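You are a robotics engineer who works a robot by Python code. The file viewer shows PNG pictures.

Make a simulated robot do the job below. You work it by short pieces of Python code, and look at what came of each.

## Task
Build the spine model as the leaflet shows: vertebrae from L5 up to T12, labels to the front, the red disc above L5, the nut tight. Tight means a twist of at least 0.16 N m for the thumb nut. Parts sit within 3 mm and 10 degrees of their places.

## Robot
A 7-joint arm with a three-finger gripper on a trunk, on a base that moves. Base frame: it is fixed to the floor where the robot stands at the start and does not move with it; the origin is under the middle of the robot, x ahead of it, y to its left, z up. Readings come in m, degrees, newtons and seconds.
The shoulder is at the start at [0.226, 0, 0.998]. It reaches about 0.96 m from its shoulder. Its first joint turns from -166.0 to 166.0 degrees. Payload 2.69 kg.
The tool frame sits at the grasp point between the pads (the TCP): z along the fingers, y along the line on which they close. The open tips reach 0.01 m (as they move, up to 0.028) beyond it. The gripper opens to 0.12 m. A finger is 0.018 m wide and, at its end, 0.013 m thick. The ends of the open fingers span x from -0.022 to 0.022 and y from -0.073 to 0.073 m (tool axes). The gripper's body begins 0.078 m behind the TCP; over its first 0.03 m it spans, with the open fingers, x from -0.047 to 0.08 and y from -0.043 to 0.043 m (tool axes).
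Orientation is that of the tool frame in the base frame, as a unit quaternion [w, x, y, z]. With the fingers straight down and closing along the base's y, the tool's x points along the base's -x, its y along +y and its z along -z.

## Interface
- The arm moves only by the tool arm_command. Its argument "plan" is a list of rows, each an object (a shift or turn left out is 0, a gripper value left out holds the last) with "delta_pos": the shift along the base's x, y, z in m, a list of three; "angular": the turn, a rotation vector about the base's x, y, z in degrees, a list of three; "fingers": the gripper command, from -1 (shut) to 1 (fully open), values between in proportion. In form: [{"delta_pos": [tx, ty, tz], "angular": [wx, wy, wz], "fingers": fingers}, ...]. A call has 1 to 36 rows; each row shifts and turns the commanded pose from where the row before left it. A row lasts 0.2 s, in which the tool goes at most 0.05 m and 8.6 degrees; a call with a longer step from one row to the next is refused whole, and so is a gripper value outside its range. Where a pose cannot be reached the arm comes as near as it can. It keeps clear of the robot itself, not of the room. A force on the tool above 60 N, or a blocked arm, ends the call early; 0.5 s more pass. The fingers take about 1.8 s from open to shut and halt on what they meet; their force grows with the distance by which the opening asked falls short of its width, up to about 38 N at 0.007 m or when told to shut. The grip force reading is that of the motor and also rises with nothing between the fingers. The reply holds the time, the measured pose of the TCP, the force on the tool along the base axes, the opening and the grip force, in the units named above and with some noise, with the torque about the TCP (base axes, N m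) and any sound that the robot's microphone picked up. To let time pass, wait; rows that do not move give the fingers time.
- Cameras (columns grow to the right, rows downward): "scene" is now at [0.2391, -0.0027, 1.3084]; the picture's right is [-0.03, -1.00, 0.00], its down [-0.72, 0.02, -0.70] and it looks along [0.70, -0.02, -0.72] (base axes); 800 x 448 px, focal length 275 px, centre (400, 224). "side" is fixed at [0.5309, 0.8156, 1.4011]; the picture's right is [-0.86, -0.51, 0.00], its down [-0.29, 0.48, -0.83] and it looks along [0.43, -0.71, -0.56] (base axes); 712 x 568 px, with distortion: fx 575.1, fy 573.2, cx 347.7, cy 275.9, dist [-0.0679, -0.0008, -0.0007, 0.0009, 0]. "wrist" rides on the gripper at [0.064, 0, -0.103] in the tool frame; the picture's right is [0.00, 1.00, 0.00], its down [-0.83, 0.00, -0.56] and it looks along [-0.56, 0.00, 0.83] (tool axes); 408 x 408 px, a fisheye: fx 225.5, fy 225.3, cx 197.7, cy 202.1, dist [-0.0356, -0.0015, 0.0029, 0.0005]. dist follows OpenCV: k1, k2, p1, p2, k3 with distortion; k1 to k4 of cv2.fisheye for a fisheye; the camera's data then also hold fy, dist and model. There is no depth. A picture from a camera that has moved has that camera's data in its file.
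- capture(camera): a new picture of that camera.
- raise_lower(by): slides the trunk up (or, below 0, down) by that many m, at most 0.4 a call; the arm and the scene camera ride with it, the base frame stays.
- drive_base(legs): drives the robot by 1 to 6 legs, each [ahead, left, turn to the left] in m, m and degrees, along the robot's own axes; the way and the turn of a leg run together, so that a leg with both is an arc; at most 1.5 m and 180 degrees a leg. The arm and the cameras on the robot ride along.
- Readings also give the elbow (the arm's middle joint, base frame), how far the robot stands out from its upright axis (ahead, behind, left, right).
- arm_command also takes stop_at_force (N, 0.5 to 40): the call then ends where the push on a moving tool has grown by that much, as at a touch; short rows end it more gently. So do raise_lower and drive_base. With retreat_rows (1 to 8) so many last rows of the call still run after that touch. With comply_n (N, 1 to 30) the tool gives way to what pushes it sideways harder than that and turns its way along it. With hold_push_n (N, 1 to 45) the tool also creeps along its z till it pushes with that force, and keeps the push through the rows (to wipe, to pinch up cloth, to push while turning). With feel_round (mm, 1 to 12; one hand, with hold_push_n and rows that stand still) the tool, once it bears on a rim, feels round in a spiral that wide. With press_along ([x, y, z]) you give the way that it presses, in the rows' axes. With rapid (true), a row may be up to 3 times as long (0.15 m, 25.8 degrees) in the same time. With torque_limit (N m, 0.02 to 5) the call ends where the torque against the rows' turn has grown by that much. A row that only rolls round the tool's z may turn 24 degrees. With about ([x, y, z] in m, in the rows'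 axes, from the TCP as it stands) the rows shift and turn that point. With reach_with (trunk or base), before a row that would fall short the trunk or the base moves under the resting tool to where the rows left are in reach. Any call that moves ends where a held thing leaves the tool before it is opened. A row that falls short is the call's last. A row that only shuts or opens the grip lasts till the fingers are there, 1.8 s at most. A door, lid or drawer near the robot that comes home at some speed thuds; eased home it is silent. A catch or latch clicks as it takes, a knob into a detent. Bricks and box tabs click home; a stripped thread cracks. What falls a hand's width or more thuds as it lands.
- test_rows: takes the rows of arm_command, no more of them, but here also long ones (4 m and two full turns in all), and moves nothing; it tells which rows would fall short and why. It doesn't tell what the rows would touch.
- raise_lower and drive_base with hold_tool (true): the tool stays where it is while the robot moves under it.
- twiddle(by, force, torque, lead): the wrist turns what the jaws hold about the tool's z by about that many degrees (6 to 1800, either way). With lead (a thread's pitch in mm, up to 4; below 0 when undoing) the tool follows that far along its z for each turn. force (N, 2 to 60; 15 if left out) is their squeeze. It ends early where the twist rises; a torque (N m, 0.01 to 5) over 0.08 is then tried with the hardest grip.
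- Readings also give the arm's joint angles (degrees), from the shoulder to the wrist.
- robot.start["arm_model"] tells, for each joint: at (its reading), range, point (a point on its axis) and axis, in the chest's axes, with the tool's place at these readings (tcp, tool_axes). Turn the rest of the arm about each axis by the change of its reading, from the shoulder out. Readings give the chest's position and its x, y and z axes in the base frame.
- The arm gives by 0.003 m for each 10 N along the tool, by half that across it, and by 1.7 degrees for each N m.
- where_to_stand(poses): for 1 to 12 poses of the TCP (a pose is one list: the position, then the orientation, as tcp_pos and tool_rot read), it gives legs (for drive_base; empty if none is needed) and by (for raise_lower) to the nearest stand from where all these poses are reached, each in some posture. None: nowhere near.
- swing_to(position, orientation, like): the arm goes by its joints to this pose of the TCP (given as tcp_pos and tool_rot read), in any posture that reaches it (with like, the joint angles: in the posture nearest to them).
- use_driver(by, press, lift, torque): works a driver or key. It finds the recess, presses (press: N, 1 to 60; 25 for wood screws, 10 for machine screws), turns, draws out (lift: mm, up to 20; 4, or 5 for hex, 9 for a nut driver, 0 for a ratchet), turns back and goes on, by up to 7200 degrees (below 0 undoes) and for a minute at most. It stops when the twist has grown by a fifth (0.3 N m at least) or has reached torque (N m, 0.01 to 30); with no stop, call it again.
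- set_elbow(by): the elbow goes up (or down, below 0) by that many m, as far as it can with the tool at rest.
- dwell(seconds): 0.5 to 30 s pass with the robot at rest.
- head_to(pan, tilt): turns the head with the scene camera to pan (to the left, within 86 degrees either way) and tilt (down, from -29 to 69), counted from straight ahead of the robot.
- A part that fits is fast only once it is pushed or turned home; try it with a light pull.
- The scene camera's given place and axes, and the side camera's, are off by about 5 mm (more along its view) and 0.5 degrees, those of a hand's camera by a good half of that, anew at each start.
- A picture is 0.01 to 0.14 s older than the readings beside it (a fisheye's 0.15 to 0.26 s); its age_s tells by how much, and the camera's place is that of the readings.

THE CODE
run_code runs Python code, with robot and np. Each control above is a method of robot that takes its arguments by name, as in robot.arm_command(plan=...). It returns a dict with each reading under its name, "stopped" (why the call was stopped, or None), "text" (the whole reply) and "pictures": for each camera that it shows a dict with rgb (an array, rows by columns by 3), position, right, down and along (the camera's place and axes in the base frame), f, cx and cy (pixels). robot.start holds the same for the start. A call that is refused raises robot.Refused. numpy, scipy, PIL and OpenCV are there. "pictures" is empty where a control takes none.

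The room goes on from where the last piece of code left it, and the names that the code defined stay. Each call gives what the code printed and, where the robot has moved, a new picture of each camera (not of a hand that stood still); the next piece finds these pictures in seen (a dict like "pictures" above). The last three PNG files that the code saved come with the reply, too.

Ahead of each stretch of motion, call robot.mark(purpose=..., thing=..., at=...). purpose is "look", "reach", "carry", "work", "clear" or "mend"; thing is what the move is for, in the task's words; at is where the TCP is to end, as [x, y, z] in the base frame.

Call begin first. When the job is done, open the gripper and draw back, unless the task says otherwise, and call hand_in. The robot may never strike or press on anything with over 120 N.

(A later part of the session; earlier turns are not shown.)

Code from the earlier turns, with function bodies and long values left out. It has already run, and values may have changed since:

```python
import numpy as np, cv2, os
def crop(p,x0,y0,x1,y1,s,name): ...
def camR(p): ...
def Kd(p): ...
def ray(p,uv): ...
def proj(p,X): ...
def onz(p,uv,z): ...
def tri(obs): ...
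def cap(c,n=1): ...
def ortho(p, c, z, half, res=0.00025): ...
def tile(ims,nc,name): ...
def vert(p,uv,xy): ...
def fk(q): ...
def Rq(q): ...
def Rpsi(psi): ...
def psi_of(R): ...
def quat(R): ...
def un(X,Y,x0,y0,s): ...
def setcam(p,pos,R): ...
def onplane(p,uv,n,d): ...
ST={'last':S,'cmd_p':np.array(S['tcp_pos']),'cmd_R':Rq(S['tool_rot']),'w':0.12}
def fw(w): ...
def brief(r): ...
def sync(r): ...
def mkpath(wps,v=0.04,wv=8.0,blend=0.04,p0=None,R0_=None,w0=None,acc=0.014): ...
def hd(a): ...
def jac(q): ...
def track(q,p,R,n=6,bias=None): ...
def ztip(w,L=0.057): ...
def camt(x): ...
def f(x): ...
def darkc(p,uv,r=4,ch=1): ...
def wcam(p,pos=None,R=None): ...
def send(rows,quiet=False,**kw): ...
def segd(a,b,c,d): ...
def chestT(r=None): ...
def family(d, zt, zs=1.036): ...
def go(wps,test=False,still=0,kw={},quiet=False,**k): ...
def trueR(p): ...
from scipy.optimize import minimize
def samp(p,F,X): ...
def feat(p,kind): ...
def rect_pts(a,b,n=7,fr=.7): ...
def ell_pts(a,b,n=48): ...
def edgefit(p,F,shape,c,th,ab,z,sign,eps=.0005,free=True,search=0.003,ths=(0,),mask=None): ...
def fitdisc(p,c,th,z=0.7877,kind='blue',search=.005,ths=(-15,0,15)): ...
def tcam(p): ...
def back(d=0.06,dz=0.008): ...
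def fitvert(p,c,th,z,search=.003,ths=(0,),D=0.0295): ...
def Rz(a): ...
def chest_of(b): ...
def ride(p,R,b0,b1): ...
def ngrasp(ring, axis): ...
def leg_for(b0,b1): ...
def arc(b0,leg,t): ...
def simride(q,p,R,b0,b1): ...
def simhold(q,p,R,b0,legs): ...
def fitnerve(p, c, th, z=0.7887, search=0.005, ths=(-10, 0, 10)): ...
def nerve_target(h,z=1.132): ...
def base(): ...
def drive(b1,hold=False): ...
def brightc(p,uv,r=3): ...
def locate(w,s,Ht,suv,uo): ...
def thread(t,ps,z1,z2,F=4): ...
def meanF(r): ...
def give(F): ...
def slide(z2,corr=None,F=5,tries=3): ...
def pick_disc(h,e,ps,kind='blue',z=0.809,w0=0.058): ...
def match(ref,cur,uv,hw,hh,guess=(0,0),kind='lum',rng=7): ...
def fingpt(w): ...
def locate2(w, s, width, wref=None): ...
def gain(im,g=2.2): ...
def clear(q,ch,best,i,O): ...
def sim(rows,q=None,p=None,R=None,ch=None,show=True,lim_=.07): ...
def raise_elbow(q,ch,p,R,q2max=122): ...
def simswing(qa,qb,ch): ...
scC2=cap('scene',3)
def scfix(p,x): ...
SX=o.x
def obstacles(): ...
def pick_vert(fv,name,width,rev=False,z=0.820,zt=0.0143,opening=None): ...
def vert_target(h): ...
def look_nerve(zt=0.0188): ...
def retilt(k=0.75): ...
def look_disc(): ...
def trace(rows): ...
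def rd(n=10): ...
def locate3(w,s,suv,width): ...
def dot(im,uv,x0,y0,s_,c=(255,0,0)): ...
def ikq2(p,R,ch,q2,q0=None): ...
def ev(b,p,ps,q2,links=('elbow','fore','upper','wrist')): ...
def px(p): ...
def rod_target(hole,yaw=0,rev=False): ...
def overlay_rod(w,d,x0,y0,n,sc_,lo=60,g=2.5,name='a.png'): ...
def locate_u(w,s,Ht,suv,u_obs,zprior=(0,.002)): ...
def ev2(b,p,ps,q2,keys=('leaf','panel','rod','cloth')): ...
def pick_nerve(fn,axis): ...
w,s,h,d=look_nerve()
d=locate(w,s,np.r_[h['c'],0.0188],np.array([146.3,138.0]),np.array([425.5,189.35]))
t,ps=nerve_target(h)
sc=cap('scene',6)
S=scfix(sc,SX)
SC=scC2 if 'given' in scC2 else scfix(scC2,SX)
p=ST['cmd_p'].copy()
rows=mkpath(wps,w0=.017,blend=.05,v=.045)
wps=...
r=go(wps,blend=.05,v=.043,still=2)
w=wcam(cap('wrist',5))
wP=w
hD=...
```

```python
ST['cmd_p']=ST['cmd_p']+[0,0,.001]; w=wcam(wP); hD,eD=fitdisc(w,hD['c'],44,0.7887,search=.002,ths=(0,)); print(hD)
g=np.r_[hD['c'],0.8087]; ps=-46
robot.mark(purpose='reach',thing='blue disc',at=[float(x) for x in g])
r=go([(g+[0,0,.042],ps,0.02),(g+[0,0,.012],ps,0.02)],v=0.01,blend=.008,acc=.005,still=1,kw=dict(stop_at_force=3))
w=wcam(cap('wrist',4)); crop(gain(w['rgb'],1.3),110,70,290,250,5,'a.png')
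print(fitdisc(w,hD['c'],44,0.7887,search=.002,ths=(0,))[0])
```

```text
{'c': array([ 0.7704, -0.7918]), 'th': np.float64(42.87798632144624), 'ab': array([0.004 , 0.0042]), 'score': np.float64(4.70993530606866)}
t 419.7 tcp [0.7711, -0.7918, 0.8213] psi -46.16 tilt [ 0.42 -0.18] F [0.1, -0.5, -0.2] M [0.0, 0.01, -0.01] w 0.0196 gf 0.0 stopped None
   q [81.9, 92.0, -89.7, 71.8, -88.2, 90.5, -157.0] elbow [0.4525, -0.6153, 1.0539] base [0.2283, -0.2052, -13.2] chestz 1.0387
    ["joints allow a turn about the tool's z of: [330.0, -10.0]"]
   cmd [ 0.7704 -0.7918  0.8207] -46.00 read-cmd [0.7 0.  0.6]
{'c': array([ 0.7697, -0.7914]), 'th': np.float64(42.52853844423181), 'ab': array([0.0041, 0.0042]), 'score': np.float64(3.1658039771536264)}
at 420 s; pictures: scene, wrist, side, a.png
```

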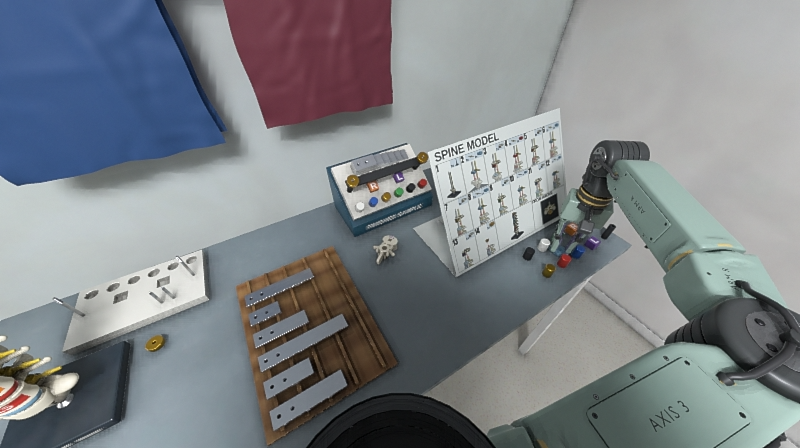

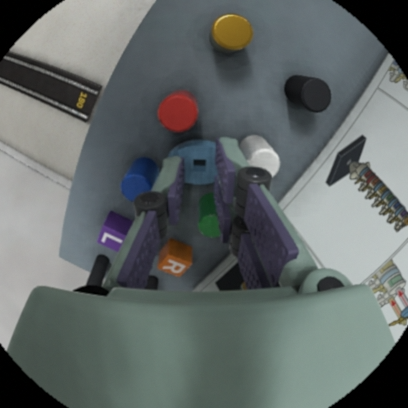

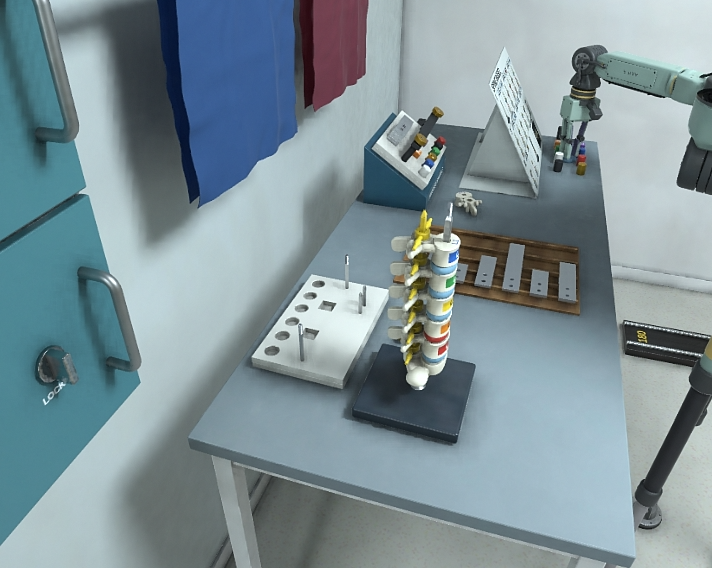

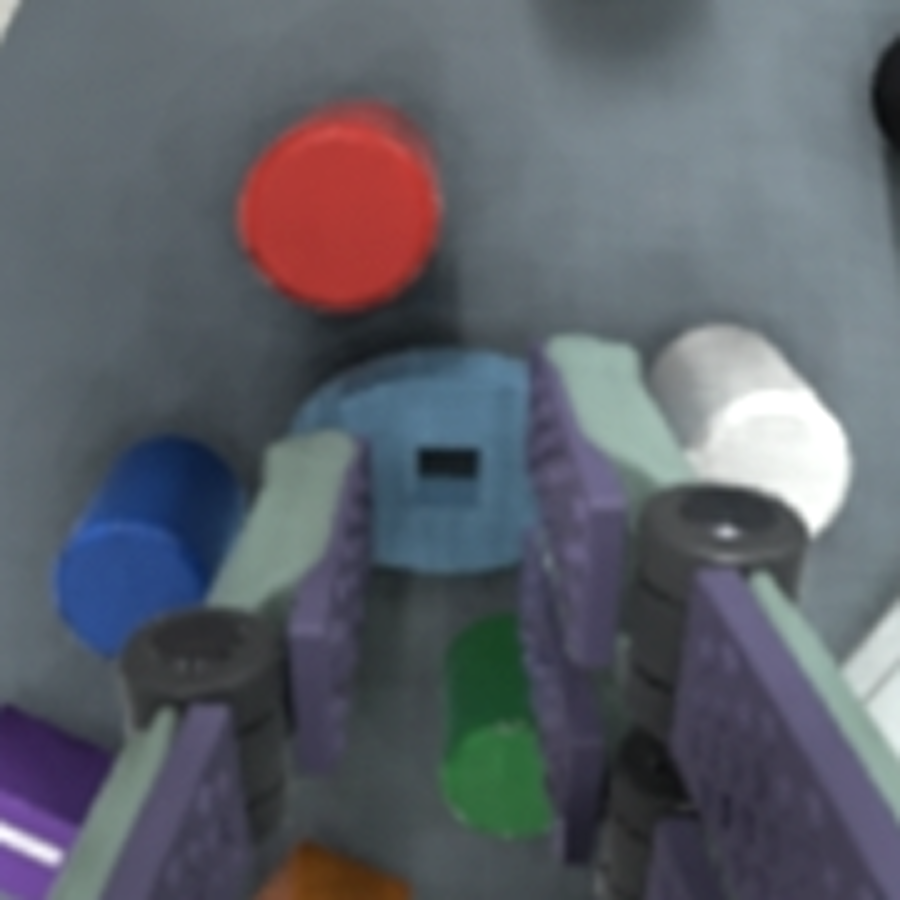

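```python
robot.mark(purpose='reach',thing='blue disc',at=[float(x) for x in g])
rows=[{'delta_pos':[0,0,0],'fingers':fw(x)} for x in (0.027,0.031,0.035,0.039,0.043,0.047,0.0515)]+[{'delta_pos':[0,0,0]}]
r=send(rows)
w=wcam(cap('wrist',4)); crop(gain(w['rgb'],1.3),100,70,300,250,5,'a.png')
hD,eD=fitdisc(w,hD['c'],44,0.7887,search=.003,ths=(0,)); print(hD,eD); crop(cap('scene',3),500,200,630,290,8,'b.png')
```

```text
t 422.3 tcp [0.7707, -0.7916, 0.8229] psi -46.05 tilt [0.2  0.17] F [-1.7, 1.3, -0.4] M [0.03, 0.01, 0.04] w 0.0514 gf 0.1 stopped None
   q [81.6, 92.0, -89.7, 71.2, -88.0, 90.7, -157.5] elbow [0.4519, -0.6187, 1.0513] base [0.2283, -0.2052, -13.2] chestz 1.0387
    ['mean force: [-0.55, -0.12, -0.58]', "joints allow a turn about the tool's z of: [330.0, -10.0]"]
   cmd [ 0.7704 -0.7918  0.8207] -46.00 read-cmd [0.3 0.2 2.2]
{'c': array([ 0.7706, -0.7918]), 'th': np.float64(43.710042529842646), 'ab': array([0.0043, 0.0043]), 'score': np.float64(4.336959894964608)} {'c': array([ 0.7703, -0.7916]), 'th': np.float64(36.498505908779975), 'ab': array([0.0201, 0.0174]), 'score': np.float64(2.064728961215657)}
at 422 s; pictures: scene, wrist, side, a.png, b.png
```

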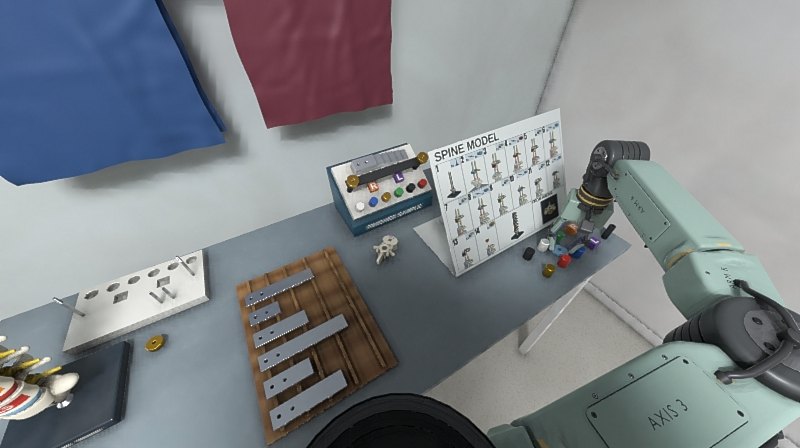

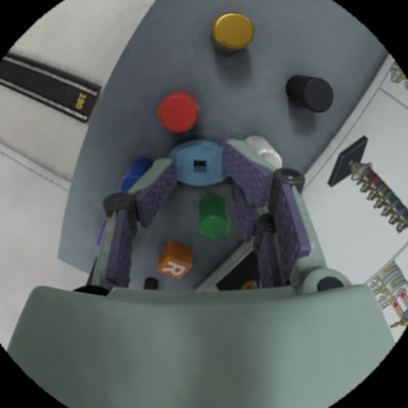

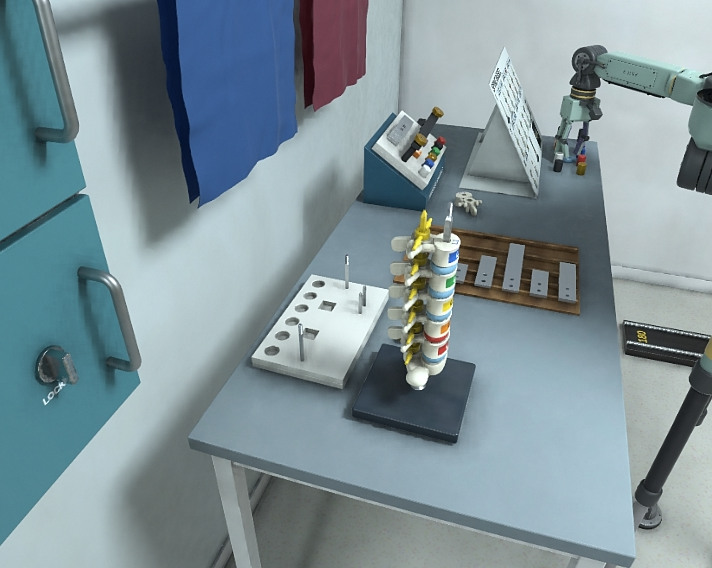

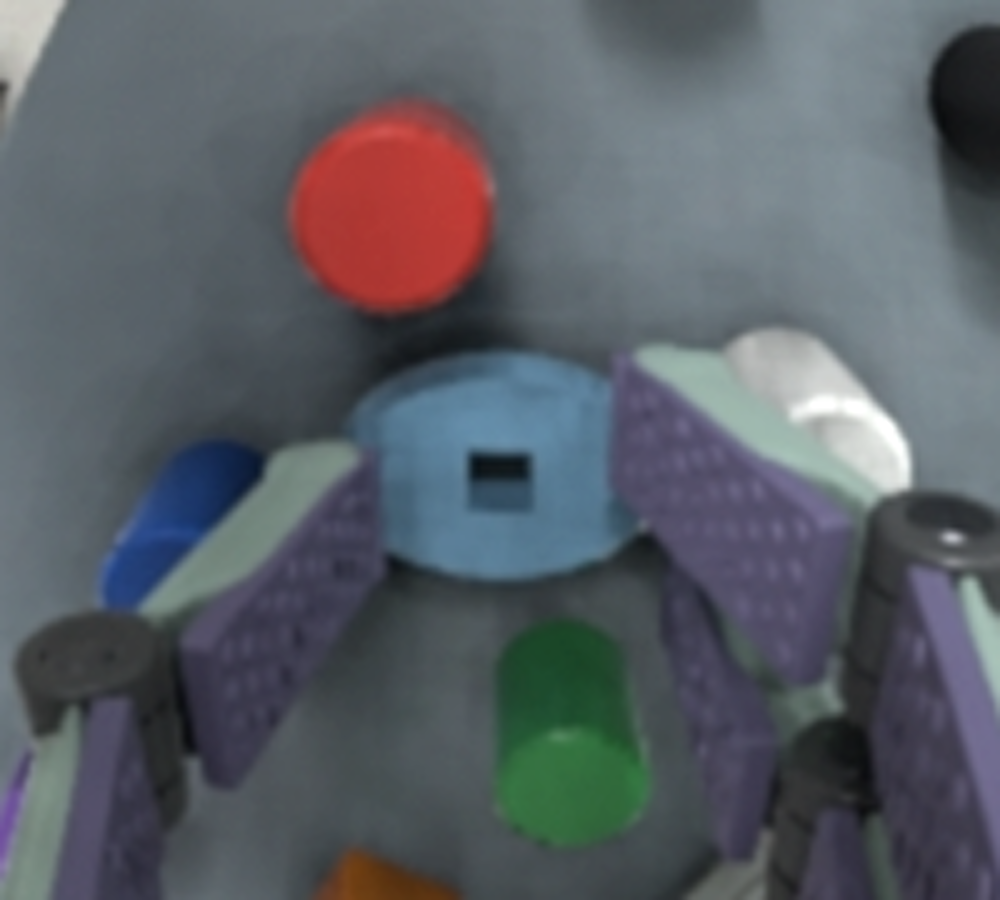

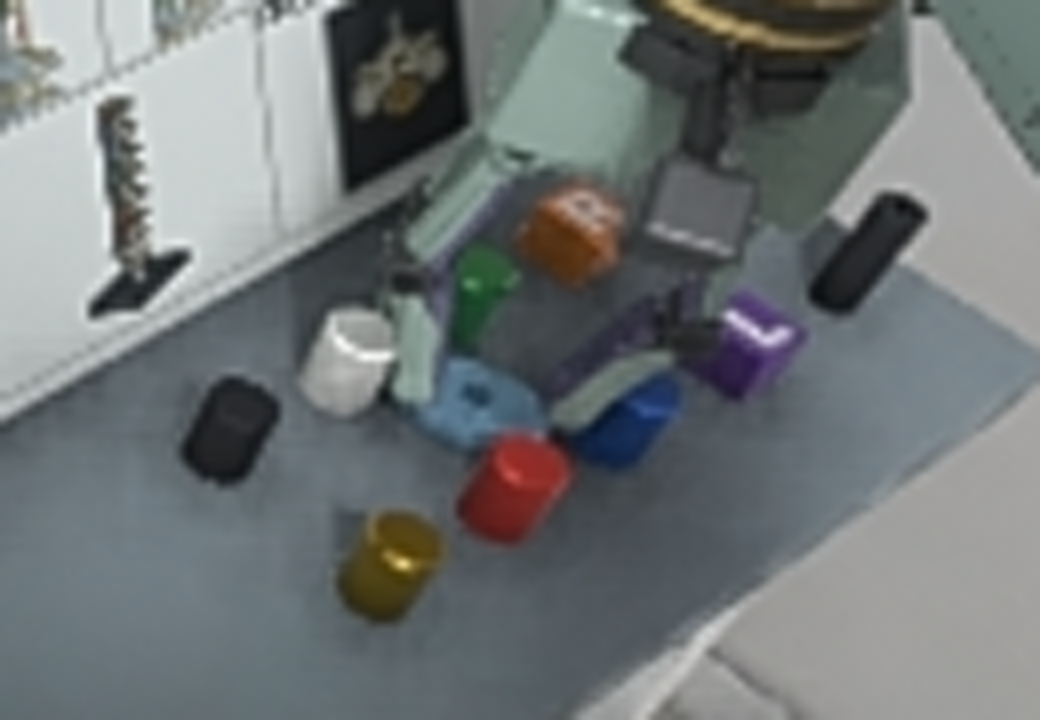

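```python
wQ=w
def fitcirc(P,F,c,z,r,sign=-1,arc=(0,360),eps=.0005):
    a=np.radians(np.linspace(arc[0],arc[1],60)); n=np.c_[np.cos(a),np.sin(a)]
    def sc(x):
        X=lambda rr:np.c_[x[:2]/1000+n*rr,np.full(len(a),z)]
        return -np.mean(sign*(samp(P,F,X(x[2]/1000+eps))-samp(P,F,X(x[2]/1000-eps))))
    o=minimize(sc,np.r_[np.array(c)*1000,r*1000],method='Nelder-Mead',options=dict(initial_simplex=np.r_[np.array(c)*1000,r*1000]+np.r_[np.zeros((1,3)),np.eye(3)*.8],xatol=.02)); return np.round(o.x,2),round(-o.fun,1)
wP2=wcam(wP,np.array([0.77,-0.796,0.873]),Rpsi(-43))
from scipy.ndimage import gaussian_filter
def ch(P,k): 
    I=P['rgbf']; return gaussian_filter({'r':I[...,0]-I[...,1],'g':I[...,1]-I[...,0],'b':I[...,2]-I[...,0],'w':I.mean(2)}[k],.5)
for z in(.805,.8075,.81):
    print(z,'red',fitcirc(wP2,ch(wP2,'r'),[.7337,-.7713],z,.0103),fitcirc(wQ,ch(wQ,'r'),[.7337,-.7713],z,.0103,arc=(-130,40)))
    print('   white',fitcirc(wP2,ch(wP2,'w'),[.7905,-.7577],z,.0103),' blue',fitcirc(wP2,ch(wP2,'b'),[.746,-.8243],z,.0103,arc=(-150,-20)),'green',fitcirc(wQ,ch(wQ,'g'),[.803,-.8117],z,.0103,arc=(-130,70)))
print('bases: green',fitcirc(wQ,ch(wQ,'g'),[.803,-.8117],.7797,.0103,arc=(60,230)),'white',fitcirc(wP2,ch(wP2,'w'),[.7905,-.7577],.7797,.0103,arc=(100,260)),'blue',fitcirc(wP2,ch(wP2,'b'),[.746,-.8243],.7797,.0103,arc=(40,180)))
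tile([ortho(P,[.77,-.792],z,.06,res=.0002) for P in(wP2,wQ) for z in(.7797,.8075)],2,'a.png')
```

```text
0.805 red (array([ 733.85, -771.36,   10.87]), np.float64(30.9)) (array([ 734.16, -771.46,   10.82]), np.float64(38.9))
   white (array([ 792.13, -757.75,   10.84]), np.float64(43.9))  blue (array([ 746.56, -825.79,   10.98]), np.float64(18.9)) green (array([ 805.38, -812.98,   10.86]), np.float64(11.7))
0.8075 red (array([ 733.69, -771.1 ,   10.71]), np.float64(31.3)) (array([ 733.99, -770.96,   10.6 ]), np.float64(39.6))
   white (array([ 791.14, -757.69,   10.69]), np.float64(44.4))  blue (array([ 746.21, -824.76,   10.81]), np.float64(19.1)) green (array([ 803.72, -811.62,   10.64]), np.float64(11.9))
0.81 red (array([ 733.54, -770.85,   10.55]), np.float64(31.8)) (array([ 733.82, -770.46,   10.37]), np.float64(40.4))
   white (array([ 790.14, -757.62,   10.53]), np.float64(45.1))  blue (array([ 745.88, -823.71,   10.66]), np.float64(19.4)) green (array([ 802.08, -810.26,   10.42]), np.float64(12.2))
bases: green (array([ 803.31, -811.64,    9.69]), np.float64(7.5)) white (array([ 791.29, -757.62,   10.4 ]), np.float64(18.2)) blue (array([ 746.37, -825.27,   10.17]), np.float64(9.6))
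at 422 s; pictures: a.png
```

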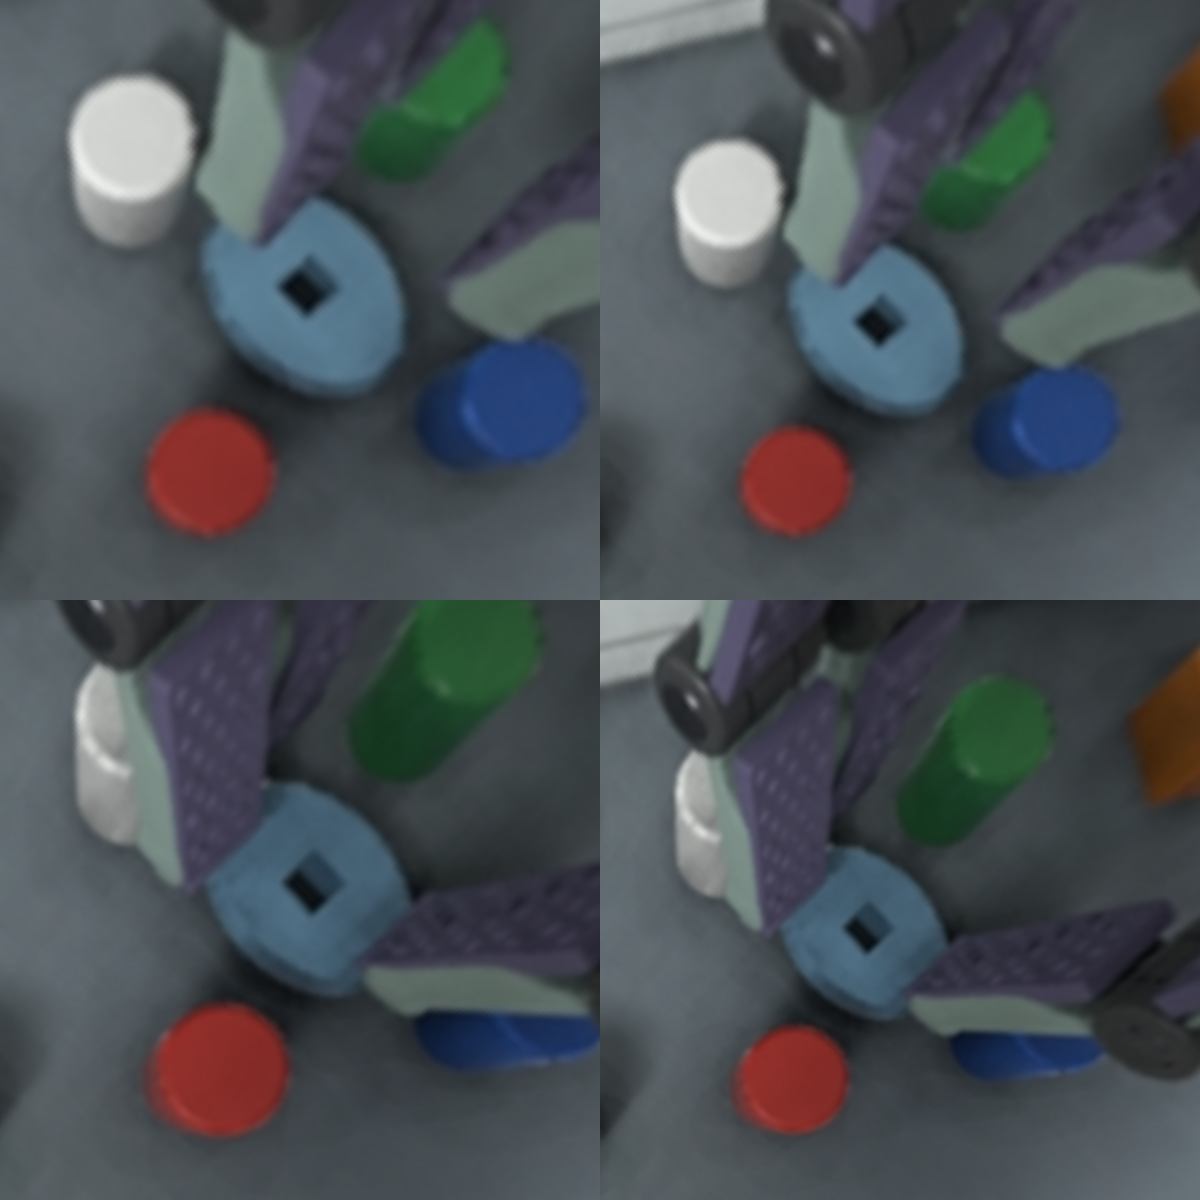

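```python
PEG=np.array([[733.85,-771.0],[791.1,-757.7],[746.2,-824.9],[803.6,-811.6]])-[770.5,-791.8]; PR=10.5; DA,DB,DT=23.2,16.8,43.3
a=np.radians(np.arange(0,360,2)); 
def ell(c=(0,0),th=DT): return np.c_[DA*np.cos(a),DB*np.sin(a)]@Rz(th)[:2,:2].T+c
def fclear(Pl,El,lats,sgn):
    # Pl,El in hand frame (lat, rad); finger on side sgn; returns best clearance and inner face
    ext=max([ (sgn*El[(El[:,0]>l0)&(El[:,0]<l1),1]).max() if ((El[:,0]>l0)&(El[:,0]<l1)).any() else -99 for l0,l1 in lats])
    ins=ext+np.arange(-3,12,.1); best=np.full(len(ins),99.)
    for l0,l1 in lats:
        for px_,py_ in Pl:
            dl=max(l0-px_,px_-l1,0); dr=np.maximum(np.maximum(ins-sgn*py_,sgn*py_-ins-13),0); best=np.minimum(best,np.hypot(dl,dr)-PR)
    c=np.minimum(best,ins-ext); i=c.argmax(); return c[i],ins[i]
def evalg(ps,lat,E=None,Pg=PEG):
    E=ell() if E is None else E; M=Rpsi(ps)[:2,:2]; Pl=Pg@M-[lat,0]; El=E@M-[lat,0]
    c1,i1=fclear(Pl,El,[(-22,-4),(4,22)],1); c2,i2=fclear(Pl,El,[(-9,9)],-1); return c1,c2,i1,i2
res=[]
for ps in range(-180,180,2):
    for lat in range(-16,17,1):
        c1,c2,i1,i2=evalg(ps,lat); res.append((min(c1,c2),ps,lat,c1,c2,i1,i2))
res=np.array(res)
for L in(4,6,8,10,12,14,16):
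    rr=res[np.abs(res[:,2])<=L]; print(L,np.round(rr[np.argsort(-rr[:,0])[:3]],1).tolist())
```

```text
4 [[-0.4, 40.0, 4.0, -0.4, -0.3, 16.4, 16.6], [-0.6, -124.0, 2.0, -0.6, 0.7, 16.4, 17.9], [-0.6, -126.0, 3.0, -0.6, 0.6, 16.2, 17.8]]
6 [[-0.2, 44.0, 6.0, 0.0, -0.2, 16.9, 16.7], [-0.2, 42.0, 6.0, -0.2, 0.2, 16.6, 17.1], [-0.2, 42.0, 5.0, -0.2, -0.2, 16.6, 16.6]]
8 [[0.2, 46.0, 8.0, 0.3, 0.2, 17.1, 17.1], [0.0, 44.0, 8.0, 0.0, 0.7, 16.9, 17.6], [0.0, 44.0, 7.0, 0.0, 0.3, 16.9, 17.1]]
10 [[0.6, 48.0, 10.0, 0.6, 0.7, 17.5, 17.4], [0.5, 46.0, 10.0, 0.5, 1.2, 17.3, 18.0], [0.4, 46.0, 9.0, 0.4, 0.7, 17.2, 17.5]]
12 [[0.6, 52.0, 12.0, 0.6, 0.7, 17.6, 17.2], [0.6, 48.0, 10.0, 0.6, 0.7, 17.5, 17.4], [0.5, 50.0, 12.0, 0.5, 1.2, 17.4, 17.7]]
14 [[0.7, 56.0, 14.0, 0.7, 0.7, 17.9, 16.8], [0.6, 54.0, 13.0, 0.6, 0.8, 17.8, 17.0], [0.6, 54.0, 14.0, 0.6, 1.2, 17.8, 17.3]]
16 [[0.7, 56.0, 15.0, 0.7, 1.2, 17.9, 17.0], [0.7, 56.0, 14.0, 0.7, 0.7, 17.9, 16.8], [0.7, 56.0, 16.0, 0.7, 1.9, 17.9, 17.2]]
at 422 s; pictures: none, as the robot has not moved
```

```python
mid=(PEG[0]+PEG[2])/2; e=PEG[0]-PEG[2]; nth=np.degrees(np.arctan2(e[1],e[0]))-90; cF=mid+8.0*hd(nth)[:2]; print(mid,nth,cF)
def rectd(P,l0,l1,r0,r1): return np.hypot(np.maximum(np.maximum(l0-P[:,0],P[:,0]-l1),0),np.maximum(np.maximum(r0-P[:,1],P[:,1]-r1),0)).min()-PR
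def handclear(c,ps,w_):
    Pl=(PEG-c)@Rpsi(ps)[:2,:2]; return min(rectd(Pl,-22,-4,w_/2,w_/2+13),rectd(Pl,4,22,w_/2,w_/2+13),rectd(Pl,-9,9,-w_/2-13,-w_/2))
path=[]
for t_ in np.linspace(0,1,11):
    th=DT+(nth-DT)*min(t_/0.8,1); c=cF*t_; hc_=c+5*hd(th)[:2]; path.append((hc_,th-90))
    print(round(t_,1),'disc',np.round([np.linalg.norm(ell(c,th)-p_,axis=1).min()-PR for p_ in PEG],1),'hand %.1f'%handclear(hc_,th-90,0))
print('final grip clearance',[round(handclear(cF,nth-90,w_),1) for w_ in(49,50,52,54)])
```

```text
[-30.475  -6.15 ] 12.905304568165036 [-22.6771  -4.3633]
0.0 disc [14.4  6.7  7.6 10.9] hand 4.6
0.1 disc [12.5  8.4  6.3 12.2] hand 4.9
0.2 disc [10.8 10.1  5.2 13.6] hand 4.9
0.3 disc [ 9.1 11.9  4.4 14.9] hand 5.5
0.4 disc [ 7.5 13.9  3.7 16.2] hand 7.0
0.5 disc [ 6.  15.8  3.2 17.6] hand 9.1
0.6 disc [ 4.7 17.9  2.7 18.9] hand 9.5
0.7 disc [ 3.4 20.   2.4 20.4] hand 8.8
0.8 disc [ 2.3 22.1  2.  21.8] hand 8.0
0.9 disc [ 1.7 23.9  1.5 23.7] hand 5.8
1.0 disc [ 1.1 25.7  1.1 25.7] hand 3.7
final grip clearance [np.float64(4.0), np.float64(3.5), np.float64(2.6), np.float64(1.7)]
at 422 s; pictures: none, as the robot has not moved
```

```python
C0=np.array([.7705,-.7918]); p0=np.r_[C0+path[0][0]/1000,0.816]
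robot.mark(purpose='mend',thing='blue disc',at=[float(x) for x in p0])
rows=[{'fingers':-1}]+mkpath([(p0,path[0][1],None)],v=.004,acc=.002,w0=0)
r=send(rows)
r=send([{'delta_pos':[0,0,-0.001]} for i in range(7)],stop_at_force=3)
w=wcam(cap('wrist',4)); crop(gain(w['rgb'],1.3),100,70,300,250,5,'a.png')
```

```text
t 424.2 tcp [0.7734, -0.7891, 0.8175] psi -47.03 tilt [0.41 0.07] F [0.1, 0.4, -0.2] M [-0.02, 0.02, -0.01] w 0.0 gf 31.6 stopped None
   q [81.5, 91.7, -89.9, 71.7, -88.2, 90.3, -155.8] elbow [0.4563, -0.6143, 1.047] base [0.2283, -0.2052, -13.2] chestz 1.0387
    ["joints allow a turn about the tool's z of: [330.0, -10.0]"]
   cmd [ 0.7741 -0.7884  0.816 ] -46.70 read-cmd [-0.7 -0.7  1.5]
t 425.8 tcp [0.7732, -0.7882, 0.8163] psi -47.03 tilt [0.41 0.07] F [0.3, -0.4, 0.2] M [0.01, 0.01, 0.01] w 0.0 gf 30.6 stopped stopped in row 5: the force on the tool changed by as much as was asked; the commanded pose now lies on the row's line, as far along as the tool got
   q [81.5, 91.6, -90.1, 71.7, -88.3, 90.2, -155.8] elbow [0.4578, -0.6143, 1.0475] base [0.2283, -0.2052, -13.2] chestz 1.0386
    ["joints allow a turn about the tool's z of: [330.0, -10.0]", "stopped in row 5: the force on the tool changed by as much as was asked; the commanded pose now lies on the row's line, as far along as the tool got"]
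   cmd [ 0.7741 -0.7884  0.8148] -46.70 read-cmd [-0.9  0.2  1.5]
at 426 s; pictures: scene, wrist, side, a.png
```

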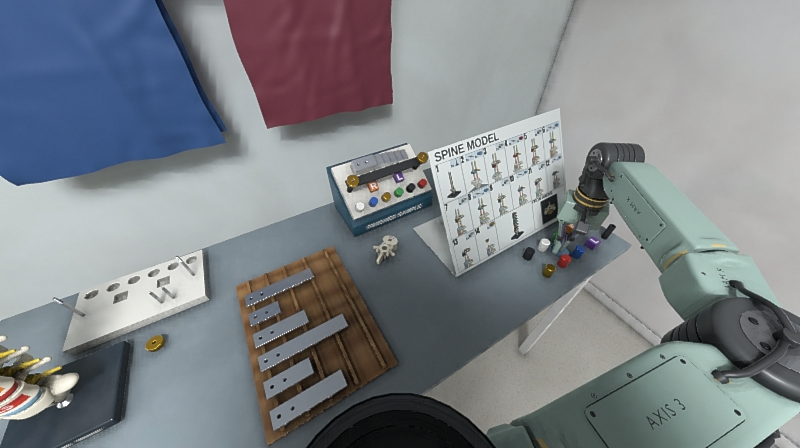

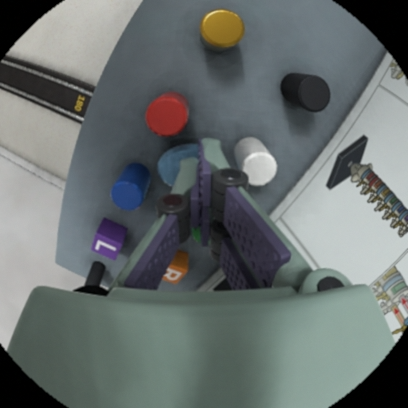

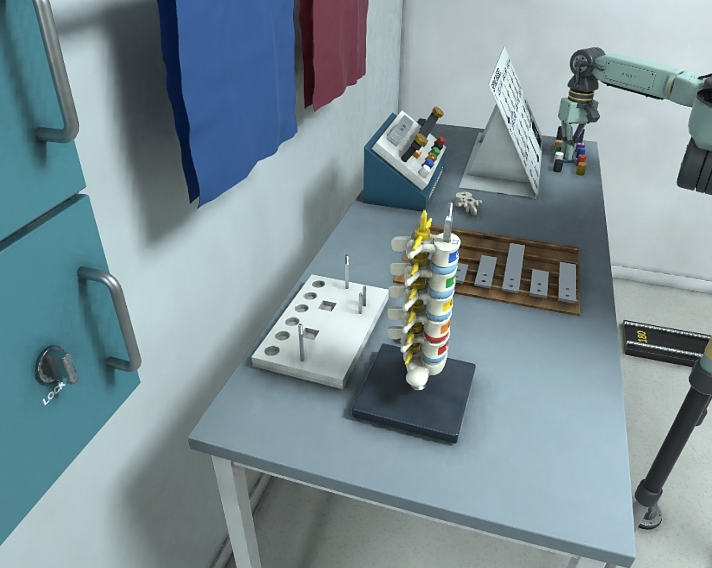

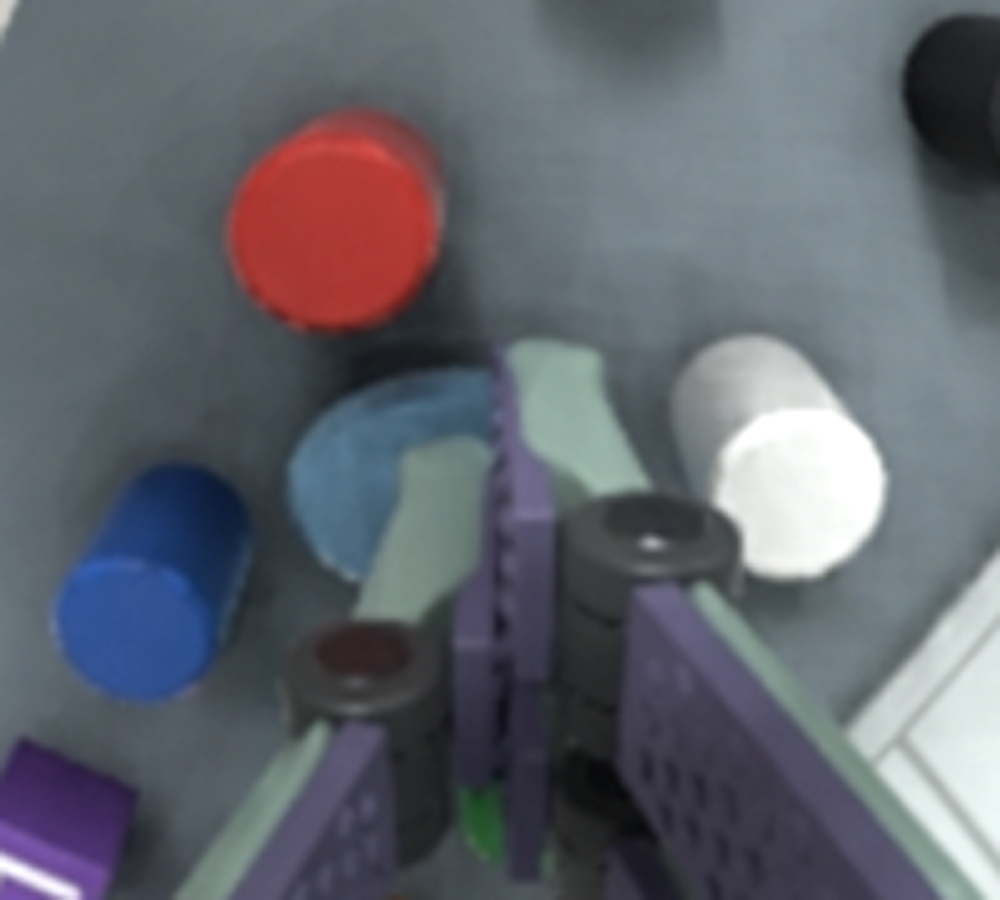

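```python
pF=np.r_[C0+path[-1][0]/1000,0.814]
robot.mark(purpose='work',thing='blue disc',at=[float(x) for x in pF])
rows=[{'delta_pos':[0,0,0]} for i in range(3)]
for i in range(10):
    dp=(path[i+1][0]-path[i][0])/1000; rows.append({'delta_pos':[float(dp[0]),float(dp[1]),0.],'angular':[0,0,float(path[i+1][1]-path[i][1])]})
rows+=[{'delta_pos':[0,0,0]} for i in range(2)]
r=send(rows,hold_push_n=5); print(r['text'][-300:])
w=wcam(cap('wrist',4)); crop(gain(w['rgb'],1.3),100,70,300,250,5,'a.png'); crop(cap('scene',3),500,200,630,290,8,'b.png')
```

```text
t 429.0 tcp [0.7522, -0.7948, 0.8151] psi -77.18 tilt [ 0.38 -0.45] F [2.3, 1.1, 6.7] M [0.05, 0.0, -0.04] w 0.0 gf 32.0 stopped None
   q [84.4, 91.8, -90.5, 73.8, -88.2, 89.4, -126.6] elbow [0.4362, -0.6175, 1.0517] base [0.2283, -0.2052, -13.2] chestz 1.0387
    ['mean force: [1.49, 1.01, 5.05]', "joints allow a turn about the tool's z of: [300.0, -40.0]"]
   cmd [ 0.7527 -0.795   0.8148] -77.09 read-cmd [-0.5  0.2  0.3]
, -40.0]
trunk travel left (down, up): [-0.616, -0.003]
robot x, y, heading: [0.2283, -0.2052, -13.2]
stands out: [0.694, 0.306, 0.306, 0.506]
chest position: [0.35, -0.2317, 1.0387]
chest axes: [[0.974, -0.2264, 0.0003], [0.2264, 0.974, -0.0003], [-0.0003, 0.0004, 1.0]]
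head pan, tilt: [-4.9, 44.9]
at 429 s; pictures: scene, wrist, side, a.png, b.png
```

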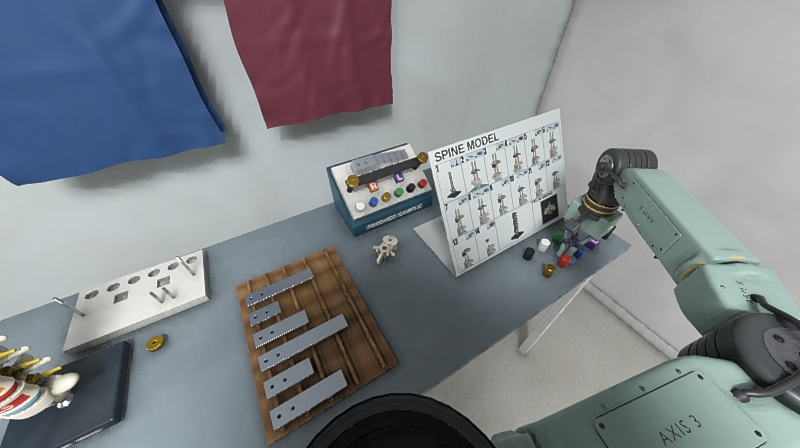

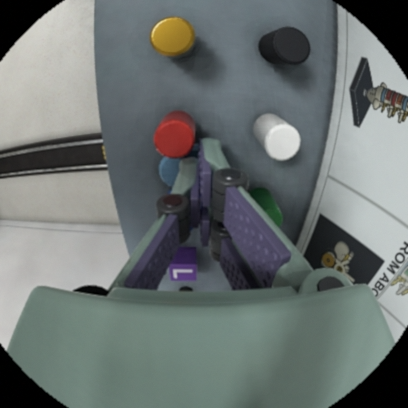

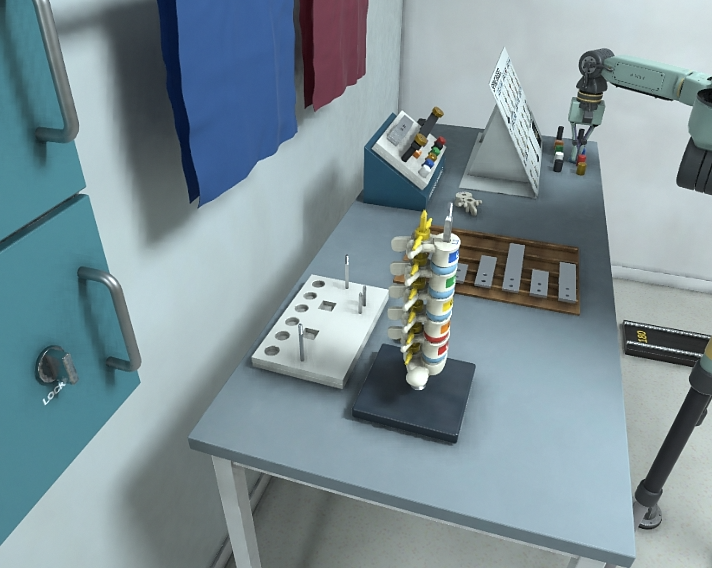

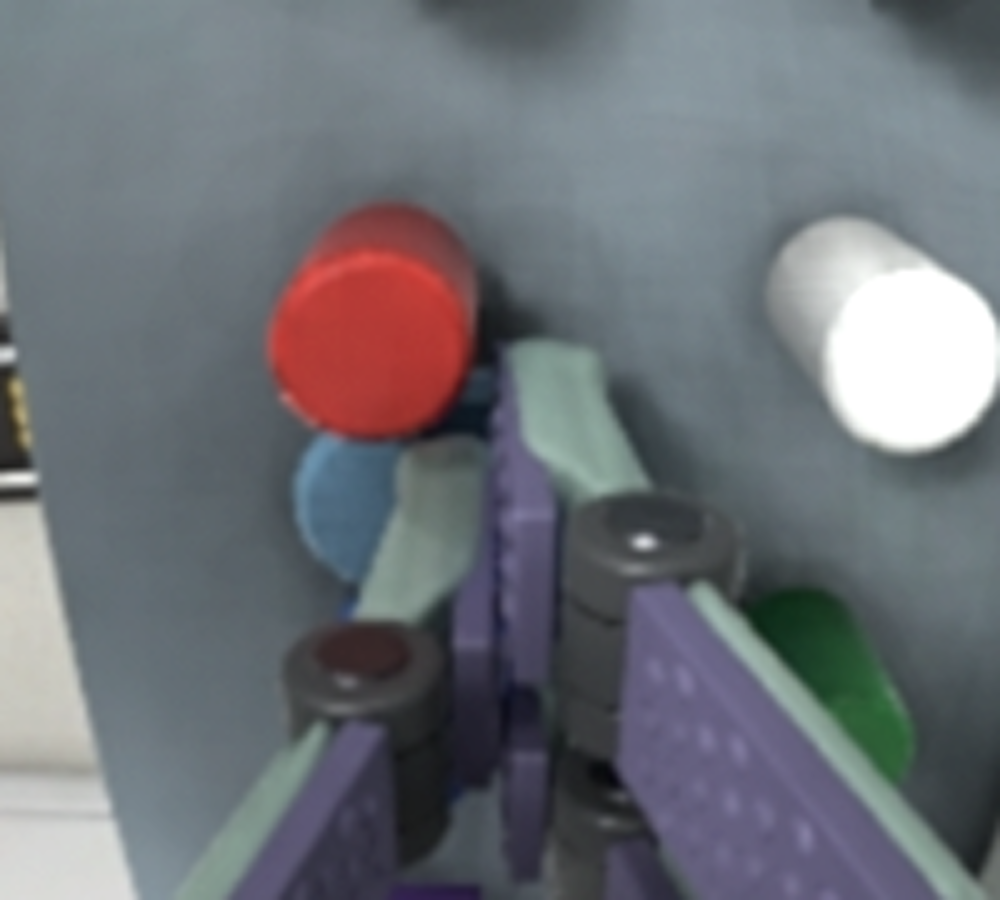

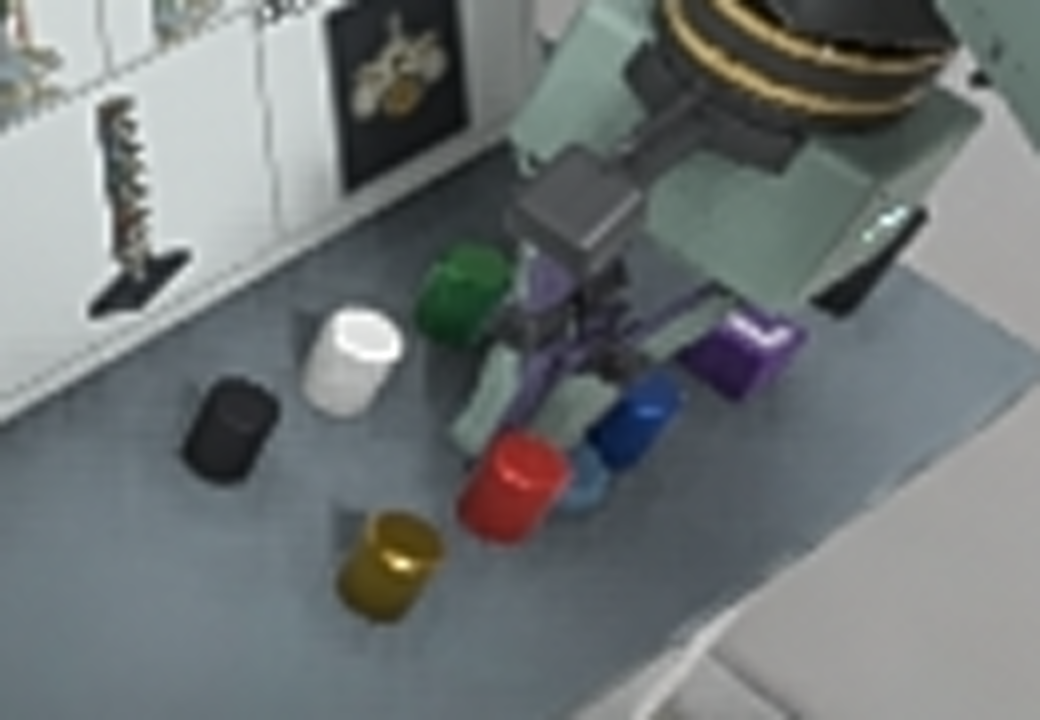

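```python
ST['cmd_p'][2]=0.8128; p=ST['cmd_p'].copy()
g=np.r_[C0+(cF+1.0*hd(nth)[:2])/1000,0.8087]; ps=nth-90
robot.mark(purpose='reach',thing='blue disc',at=[float(x) for x in g])
rows=[{'delta_pos':[0,0,.004]},{'delta_pos':[0,0,.0045]},{'delta_pos':[0,0,0]}]
dp=g-p; rows+=[{'delta_pos':[float(dp[0]/4),float(dp[1]/4),0],'fingers':fw(x)} for x in(.014,.028,.04,.051)]+[{'delta_pos':[0,0,0]} for i in range(4)]
r=send(rows)
w=wcam(cap('wrist',4)); crop(gain(w['rgb'],1.3),100,70,300,250,5,'a.png')
hD,eD=fitdisc(w,g[:2],nth,0.7887,search=.003,ths=(-5,0,5)); print(hD,g)
print('red',fitcirc(w,ch(w,'r'),[.7337,-.7713],.8075,.0105),'green',fitcirc(w,ch(w,'g'),[.803,-.8117],.8075,.0105,arc=(-130,70)))
```

```text
t 431.3 tcp [0.7491, -0.7965, 0.8208] psi -77.18 tilt [ 0.45 -0.36] F [-0.1, 0.0, -0.2] M [-0.02, -0.01, -0.02] w 0.0514 gf 0.0 stopped None
   q [85.0, 92.3, -90.3, 74.1, -87.8, 89.9, -126.8] elbow [0.4328, -0.618, 1.053] base [0.2283, -0.2052, -13.2] chestz 1.0387
    ['mean force: [0.21, 0.07, -0.1]', "joints allow a turn about the tool's z of: [300.0, -40.0]"]
   cmd [ 0.7488 -0.7959  0.8213] -77.09 read-cmd [ 0.3 -0.6 -0.5]
{'c': array([ 0.7491, -0.7968]), 'th': np.float64(17.11331933293971), 'ab': array([0.0043, 0.0044]), 'score': np.float64(4.284426609158479)} [ 0.7488 -0.7959  0.8087]
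red (array([ 733.87, -771.28,   10.76]), np.float64(39.2)) green (array([ 802.97, -809.69,   10.22]), np.float64(0.3))
at 431 s; pictures: scene, wrist, side, a.png
```

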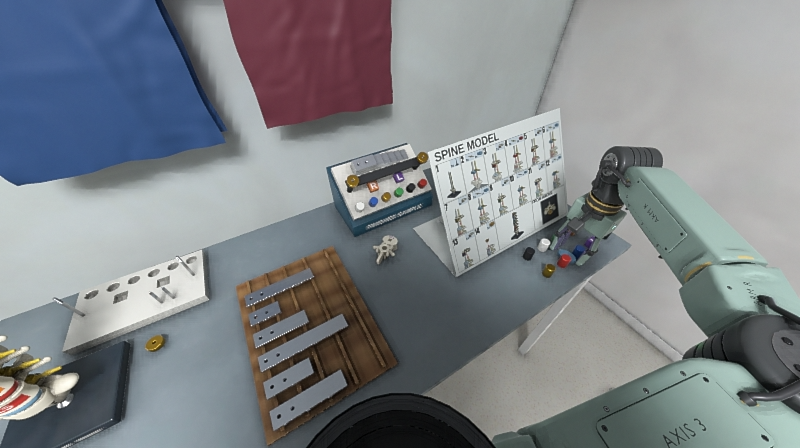

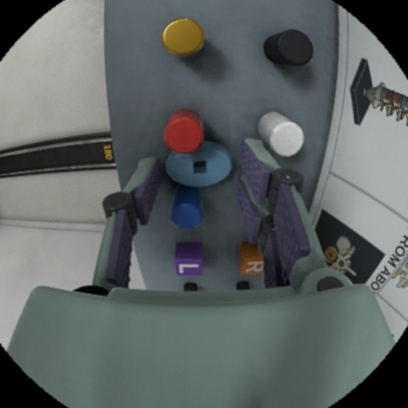

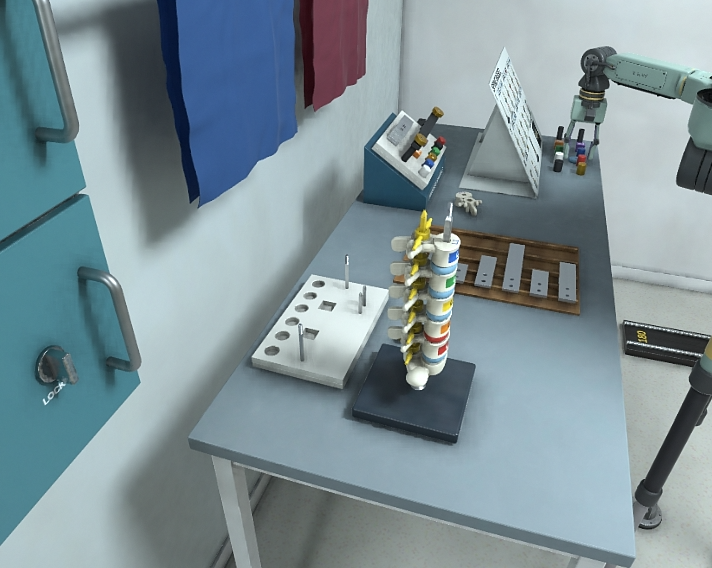

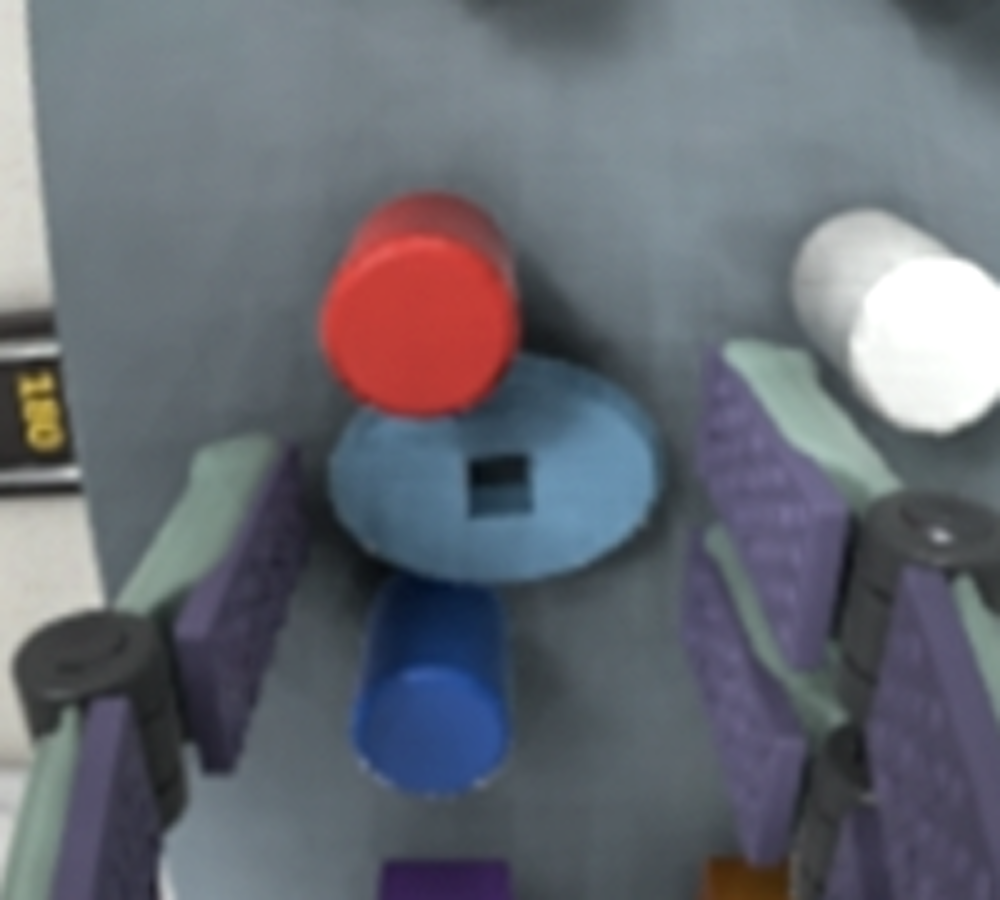

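```python
ps=-74.5; g=np.r_[hD['c']+0.0003*hd(ps+270)[:2],0.8097]
print('clear',handclear((g[:2]-C0)*1000,ps,51))
robot.mark(purpose='reach',thing='blue disc',at=[float(x) for x in g])
r=go([(g+[0,0,.008],ps,None),(g,ps,None)],v=.005,acc=.003,blend=.002,kw=dict(stop_at_force=3))
assert not r['stopped']
r=send([{'fingers':fw(0.0415)},{'delta_pos':[0,0,0]},{'delta_pos':[0,0,0]}])
w=cap('wrist',3); hh,ee=fitdisc(tcam(w),[0,0],90,z=0.0212,search=.003,ths=(-5,0,5)); print(hh); crop(gain(w['rgb'],1.3),130,110,270,230,5,'a.png')
```

```text
clear 1.945358095754747
t 432.4 tcp [0.7485, -0.796, 0.8098] psi -74.89 tilt [ 0.45 -0.35] F [0.3, 0.1, -0.1] M [0.04, -0.02, -0.01] w 0.0514 gf 0.1 stopped None
   q [85.0, 91.5, -90.9, 74.1, -88.4, 89.0, -129.2] elbow [0.4307, -0.617, 1.0458] base [0.2283, -0.2052, -13.2] chestz 1.0387
    ["joints allow a turn about the tool's z of: [300.0, -40.0]"]
   cmd [ 0.7488 -0.7969  0.8097] -74.50 read-cmd [-0.3  0.9  0.1]
t 433.6 tcp [0.7485, -0.796, 0.8098] psi -74.89 tilt [ 0.45 -0.35] F [0.6, 0.1, 0.8] M [-0.01, -0.04, -0.01] w 0.0459 gf 18.1 stopped None
   q [85.0, 91.5, -90.9, 74.1, -88.4, 89.0, -129.2] elbow [0.4307, -0.617, 1.0458] base [0.2283, -0.2052, -13.2] chestz 1.0387
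    ['mean force: [0.03, -0.12, 0.1]', "joints allow a turn about the tool's z of: [300.0, -40.0]"]
   cmd [ 0.7488 -0.7969  0.8097] -74.50 read-cmd [-0.3  0.9  0.1]
{'c': array([-0.0009,  0.0004]), 'th': np.float64(87.40587935518207), 'ab': array([0.0043, 0.0043]), 'score': np.float64(4.065486931765577)}
at 434 s; pictures: scene, wrist, side, a.png
```

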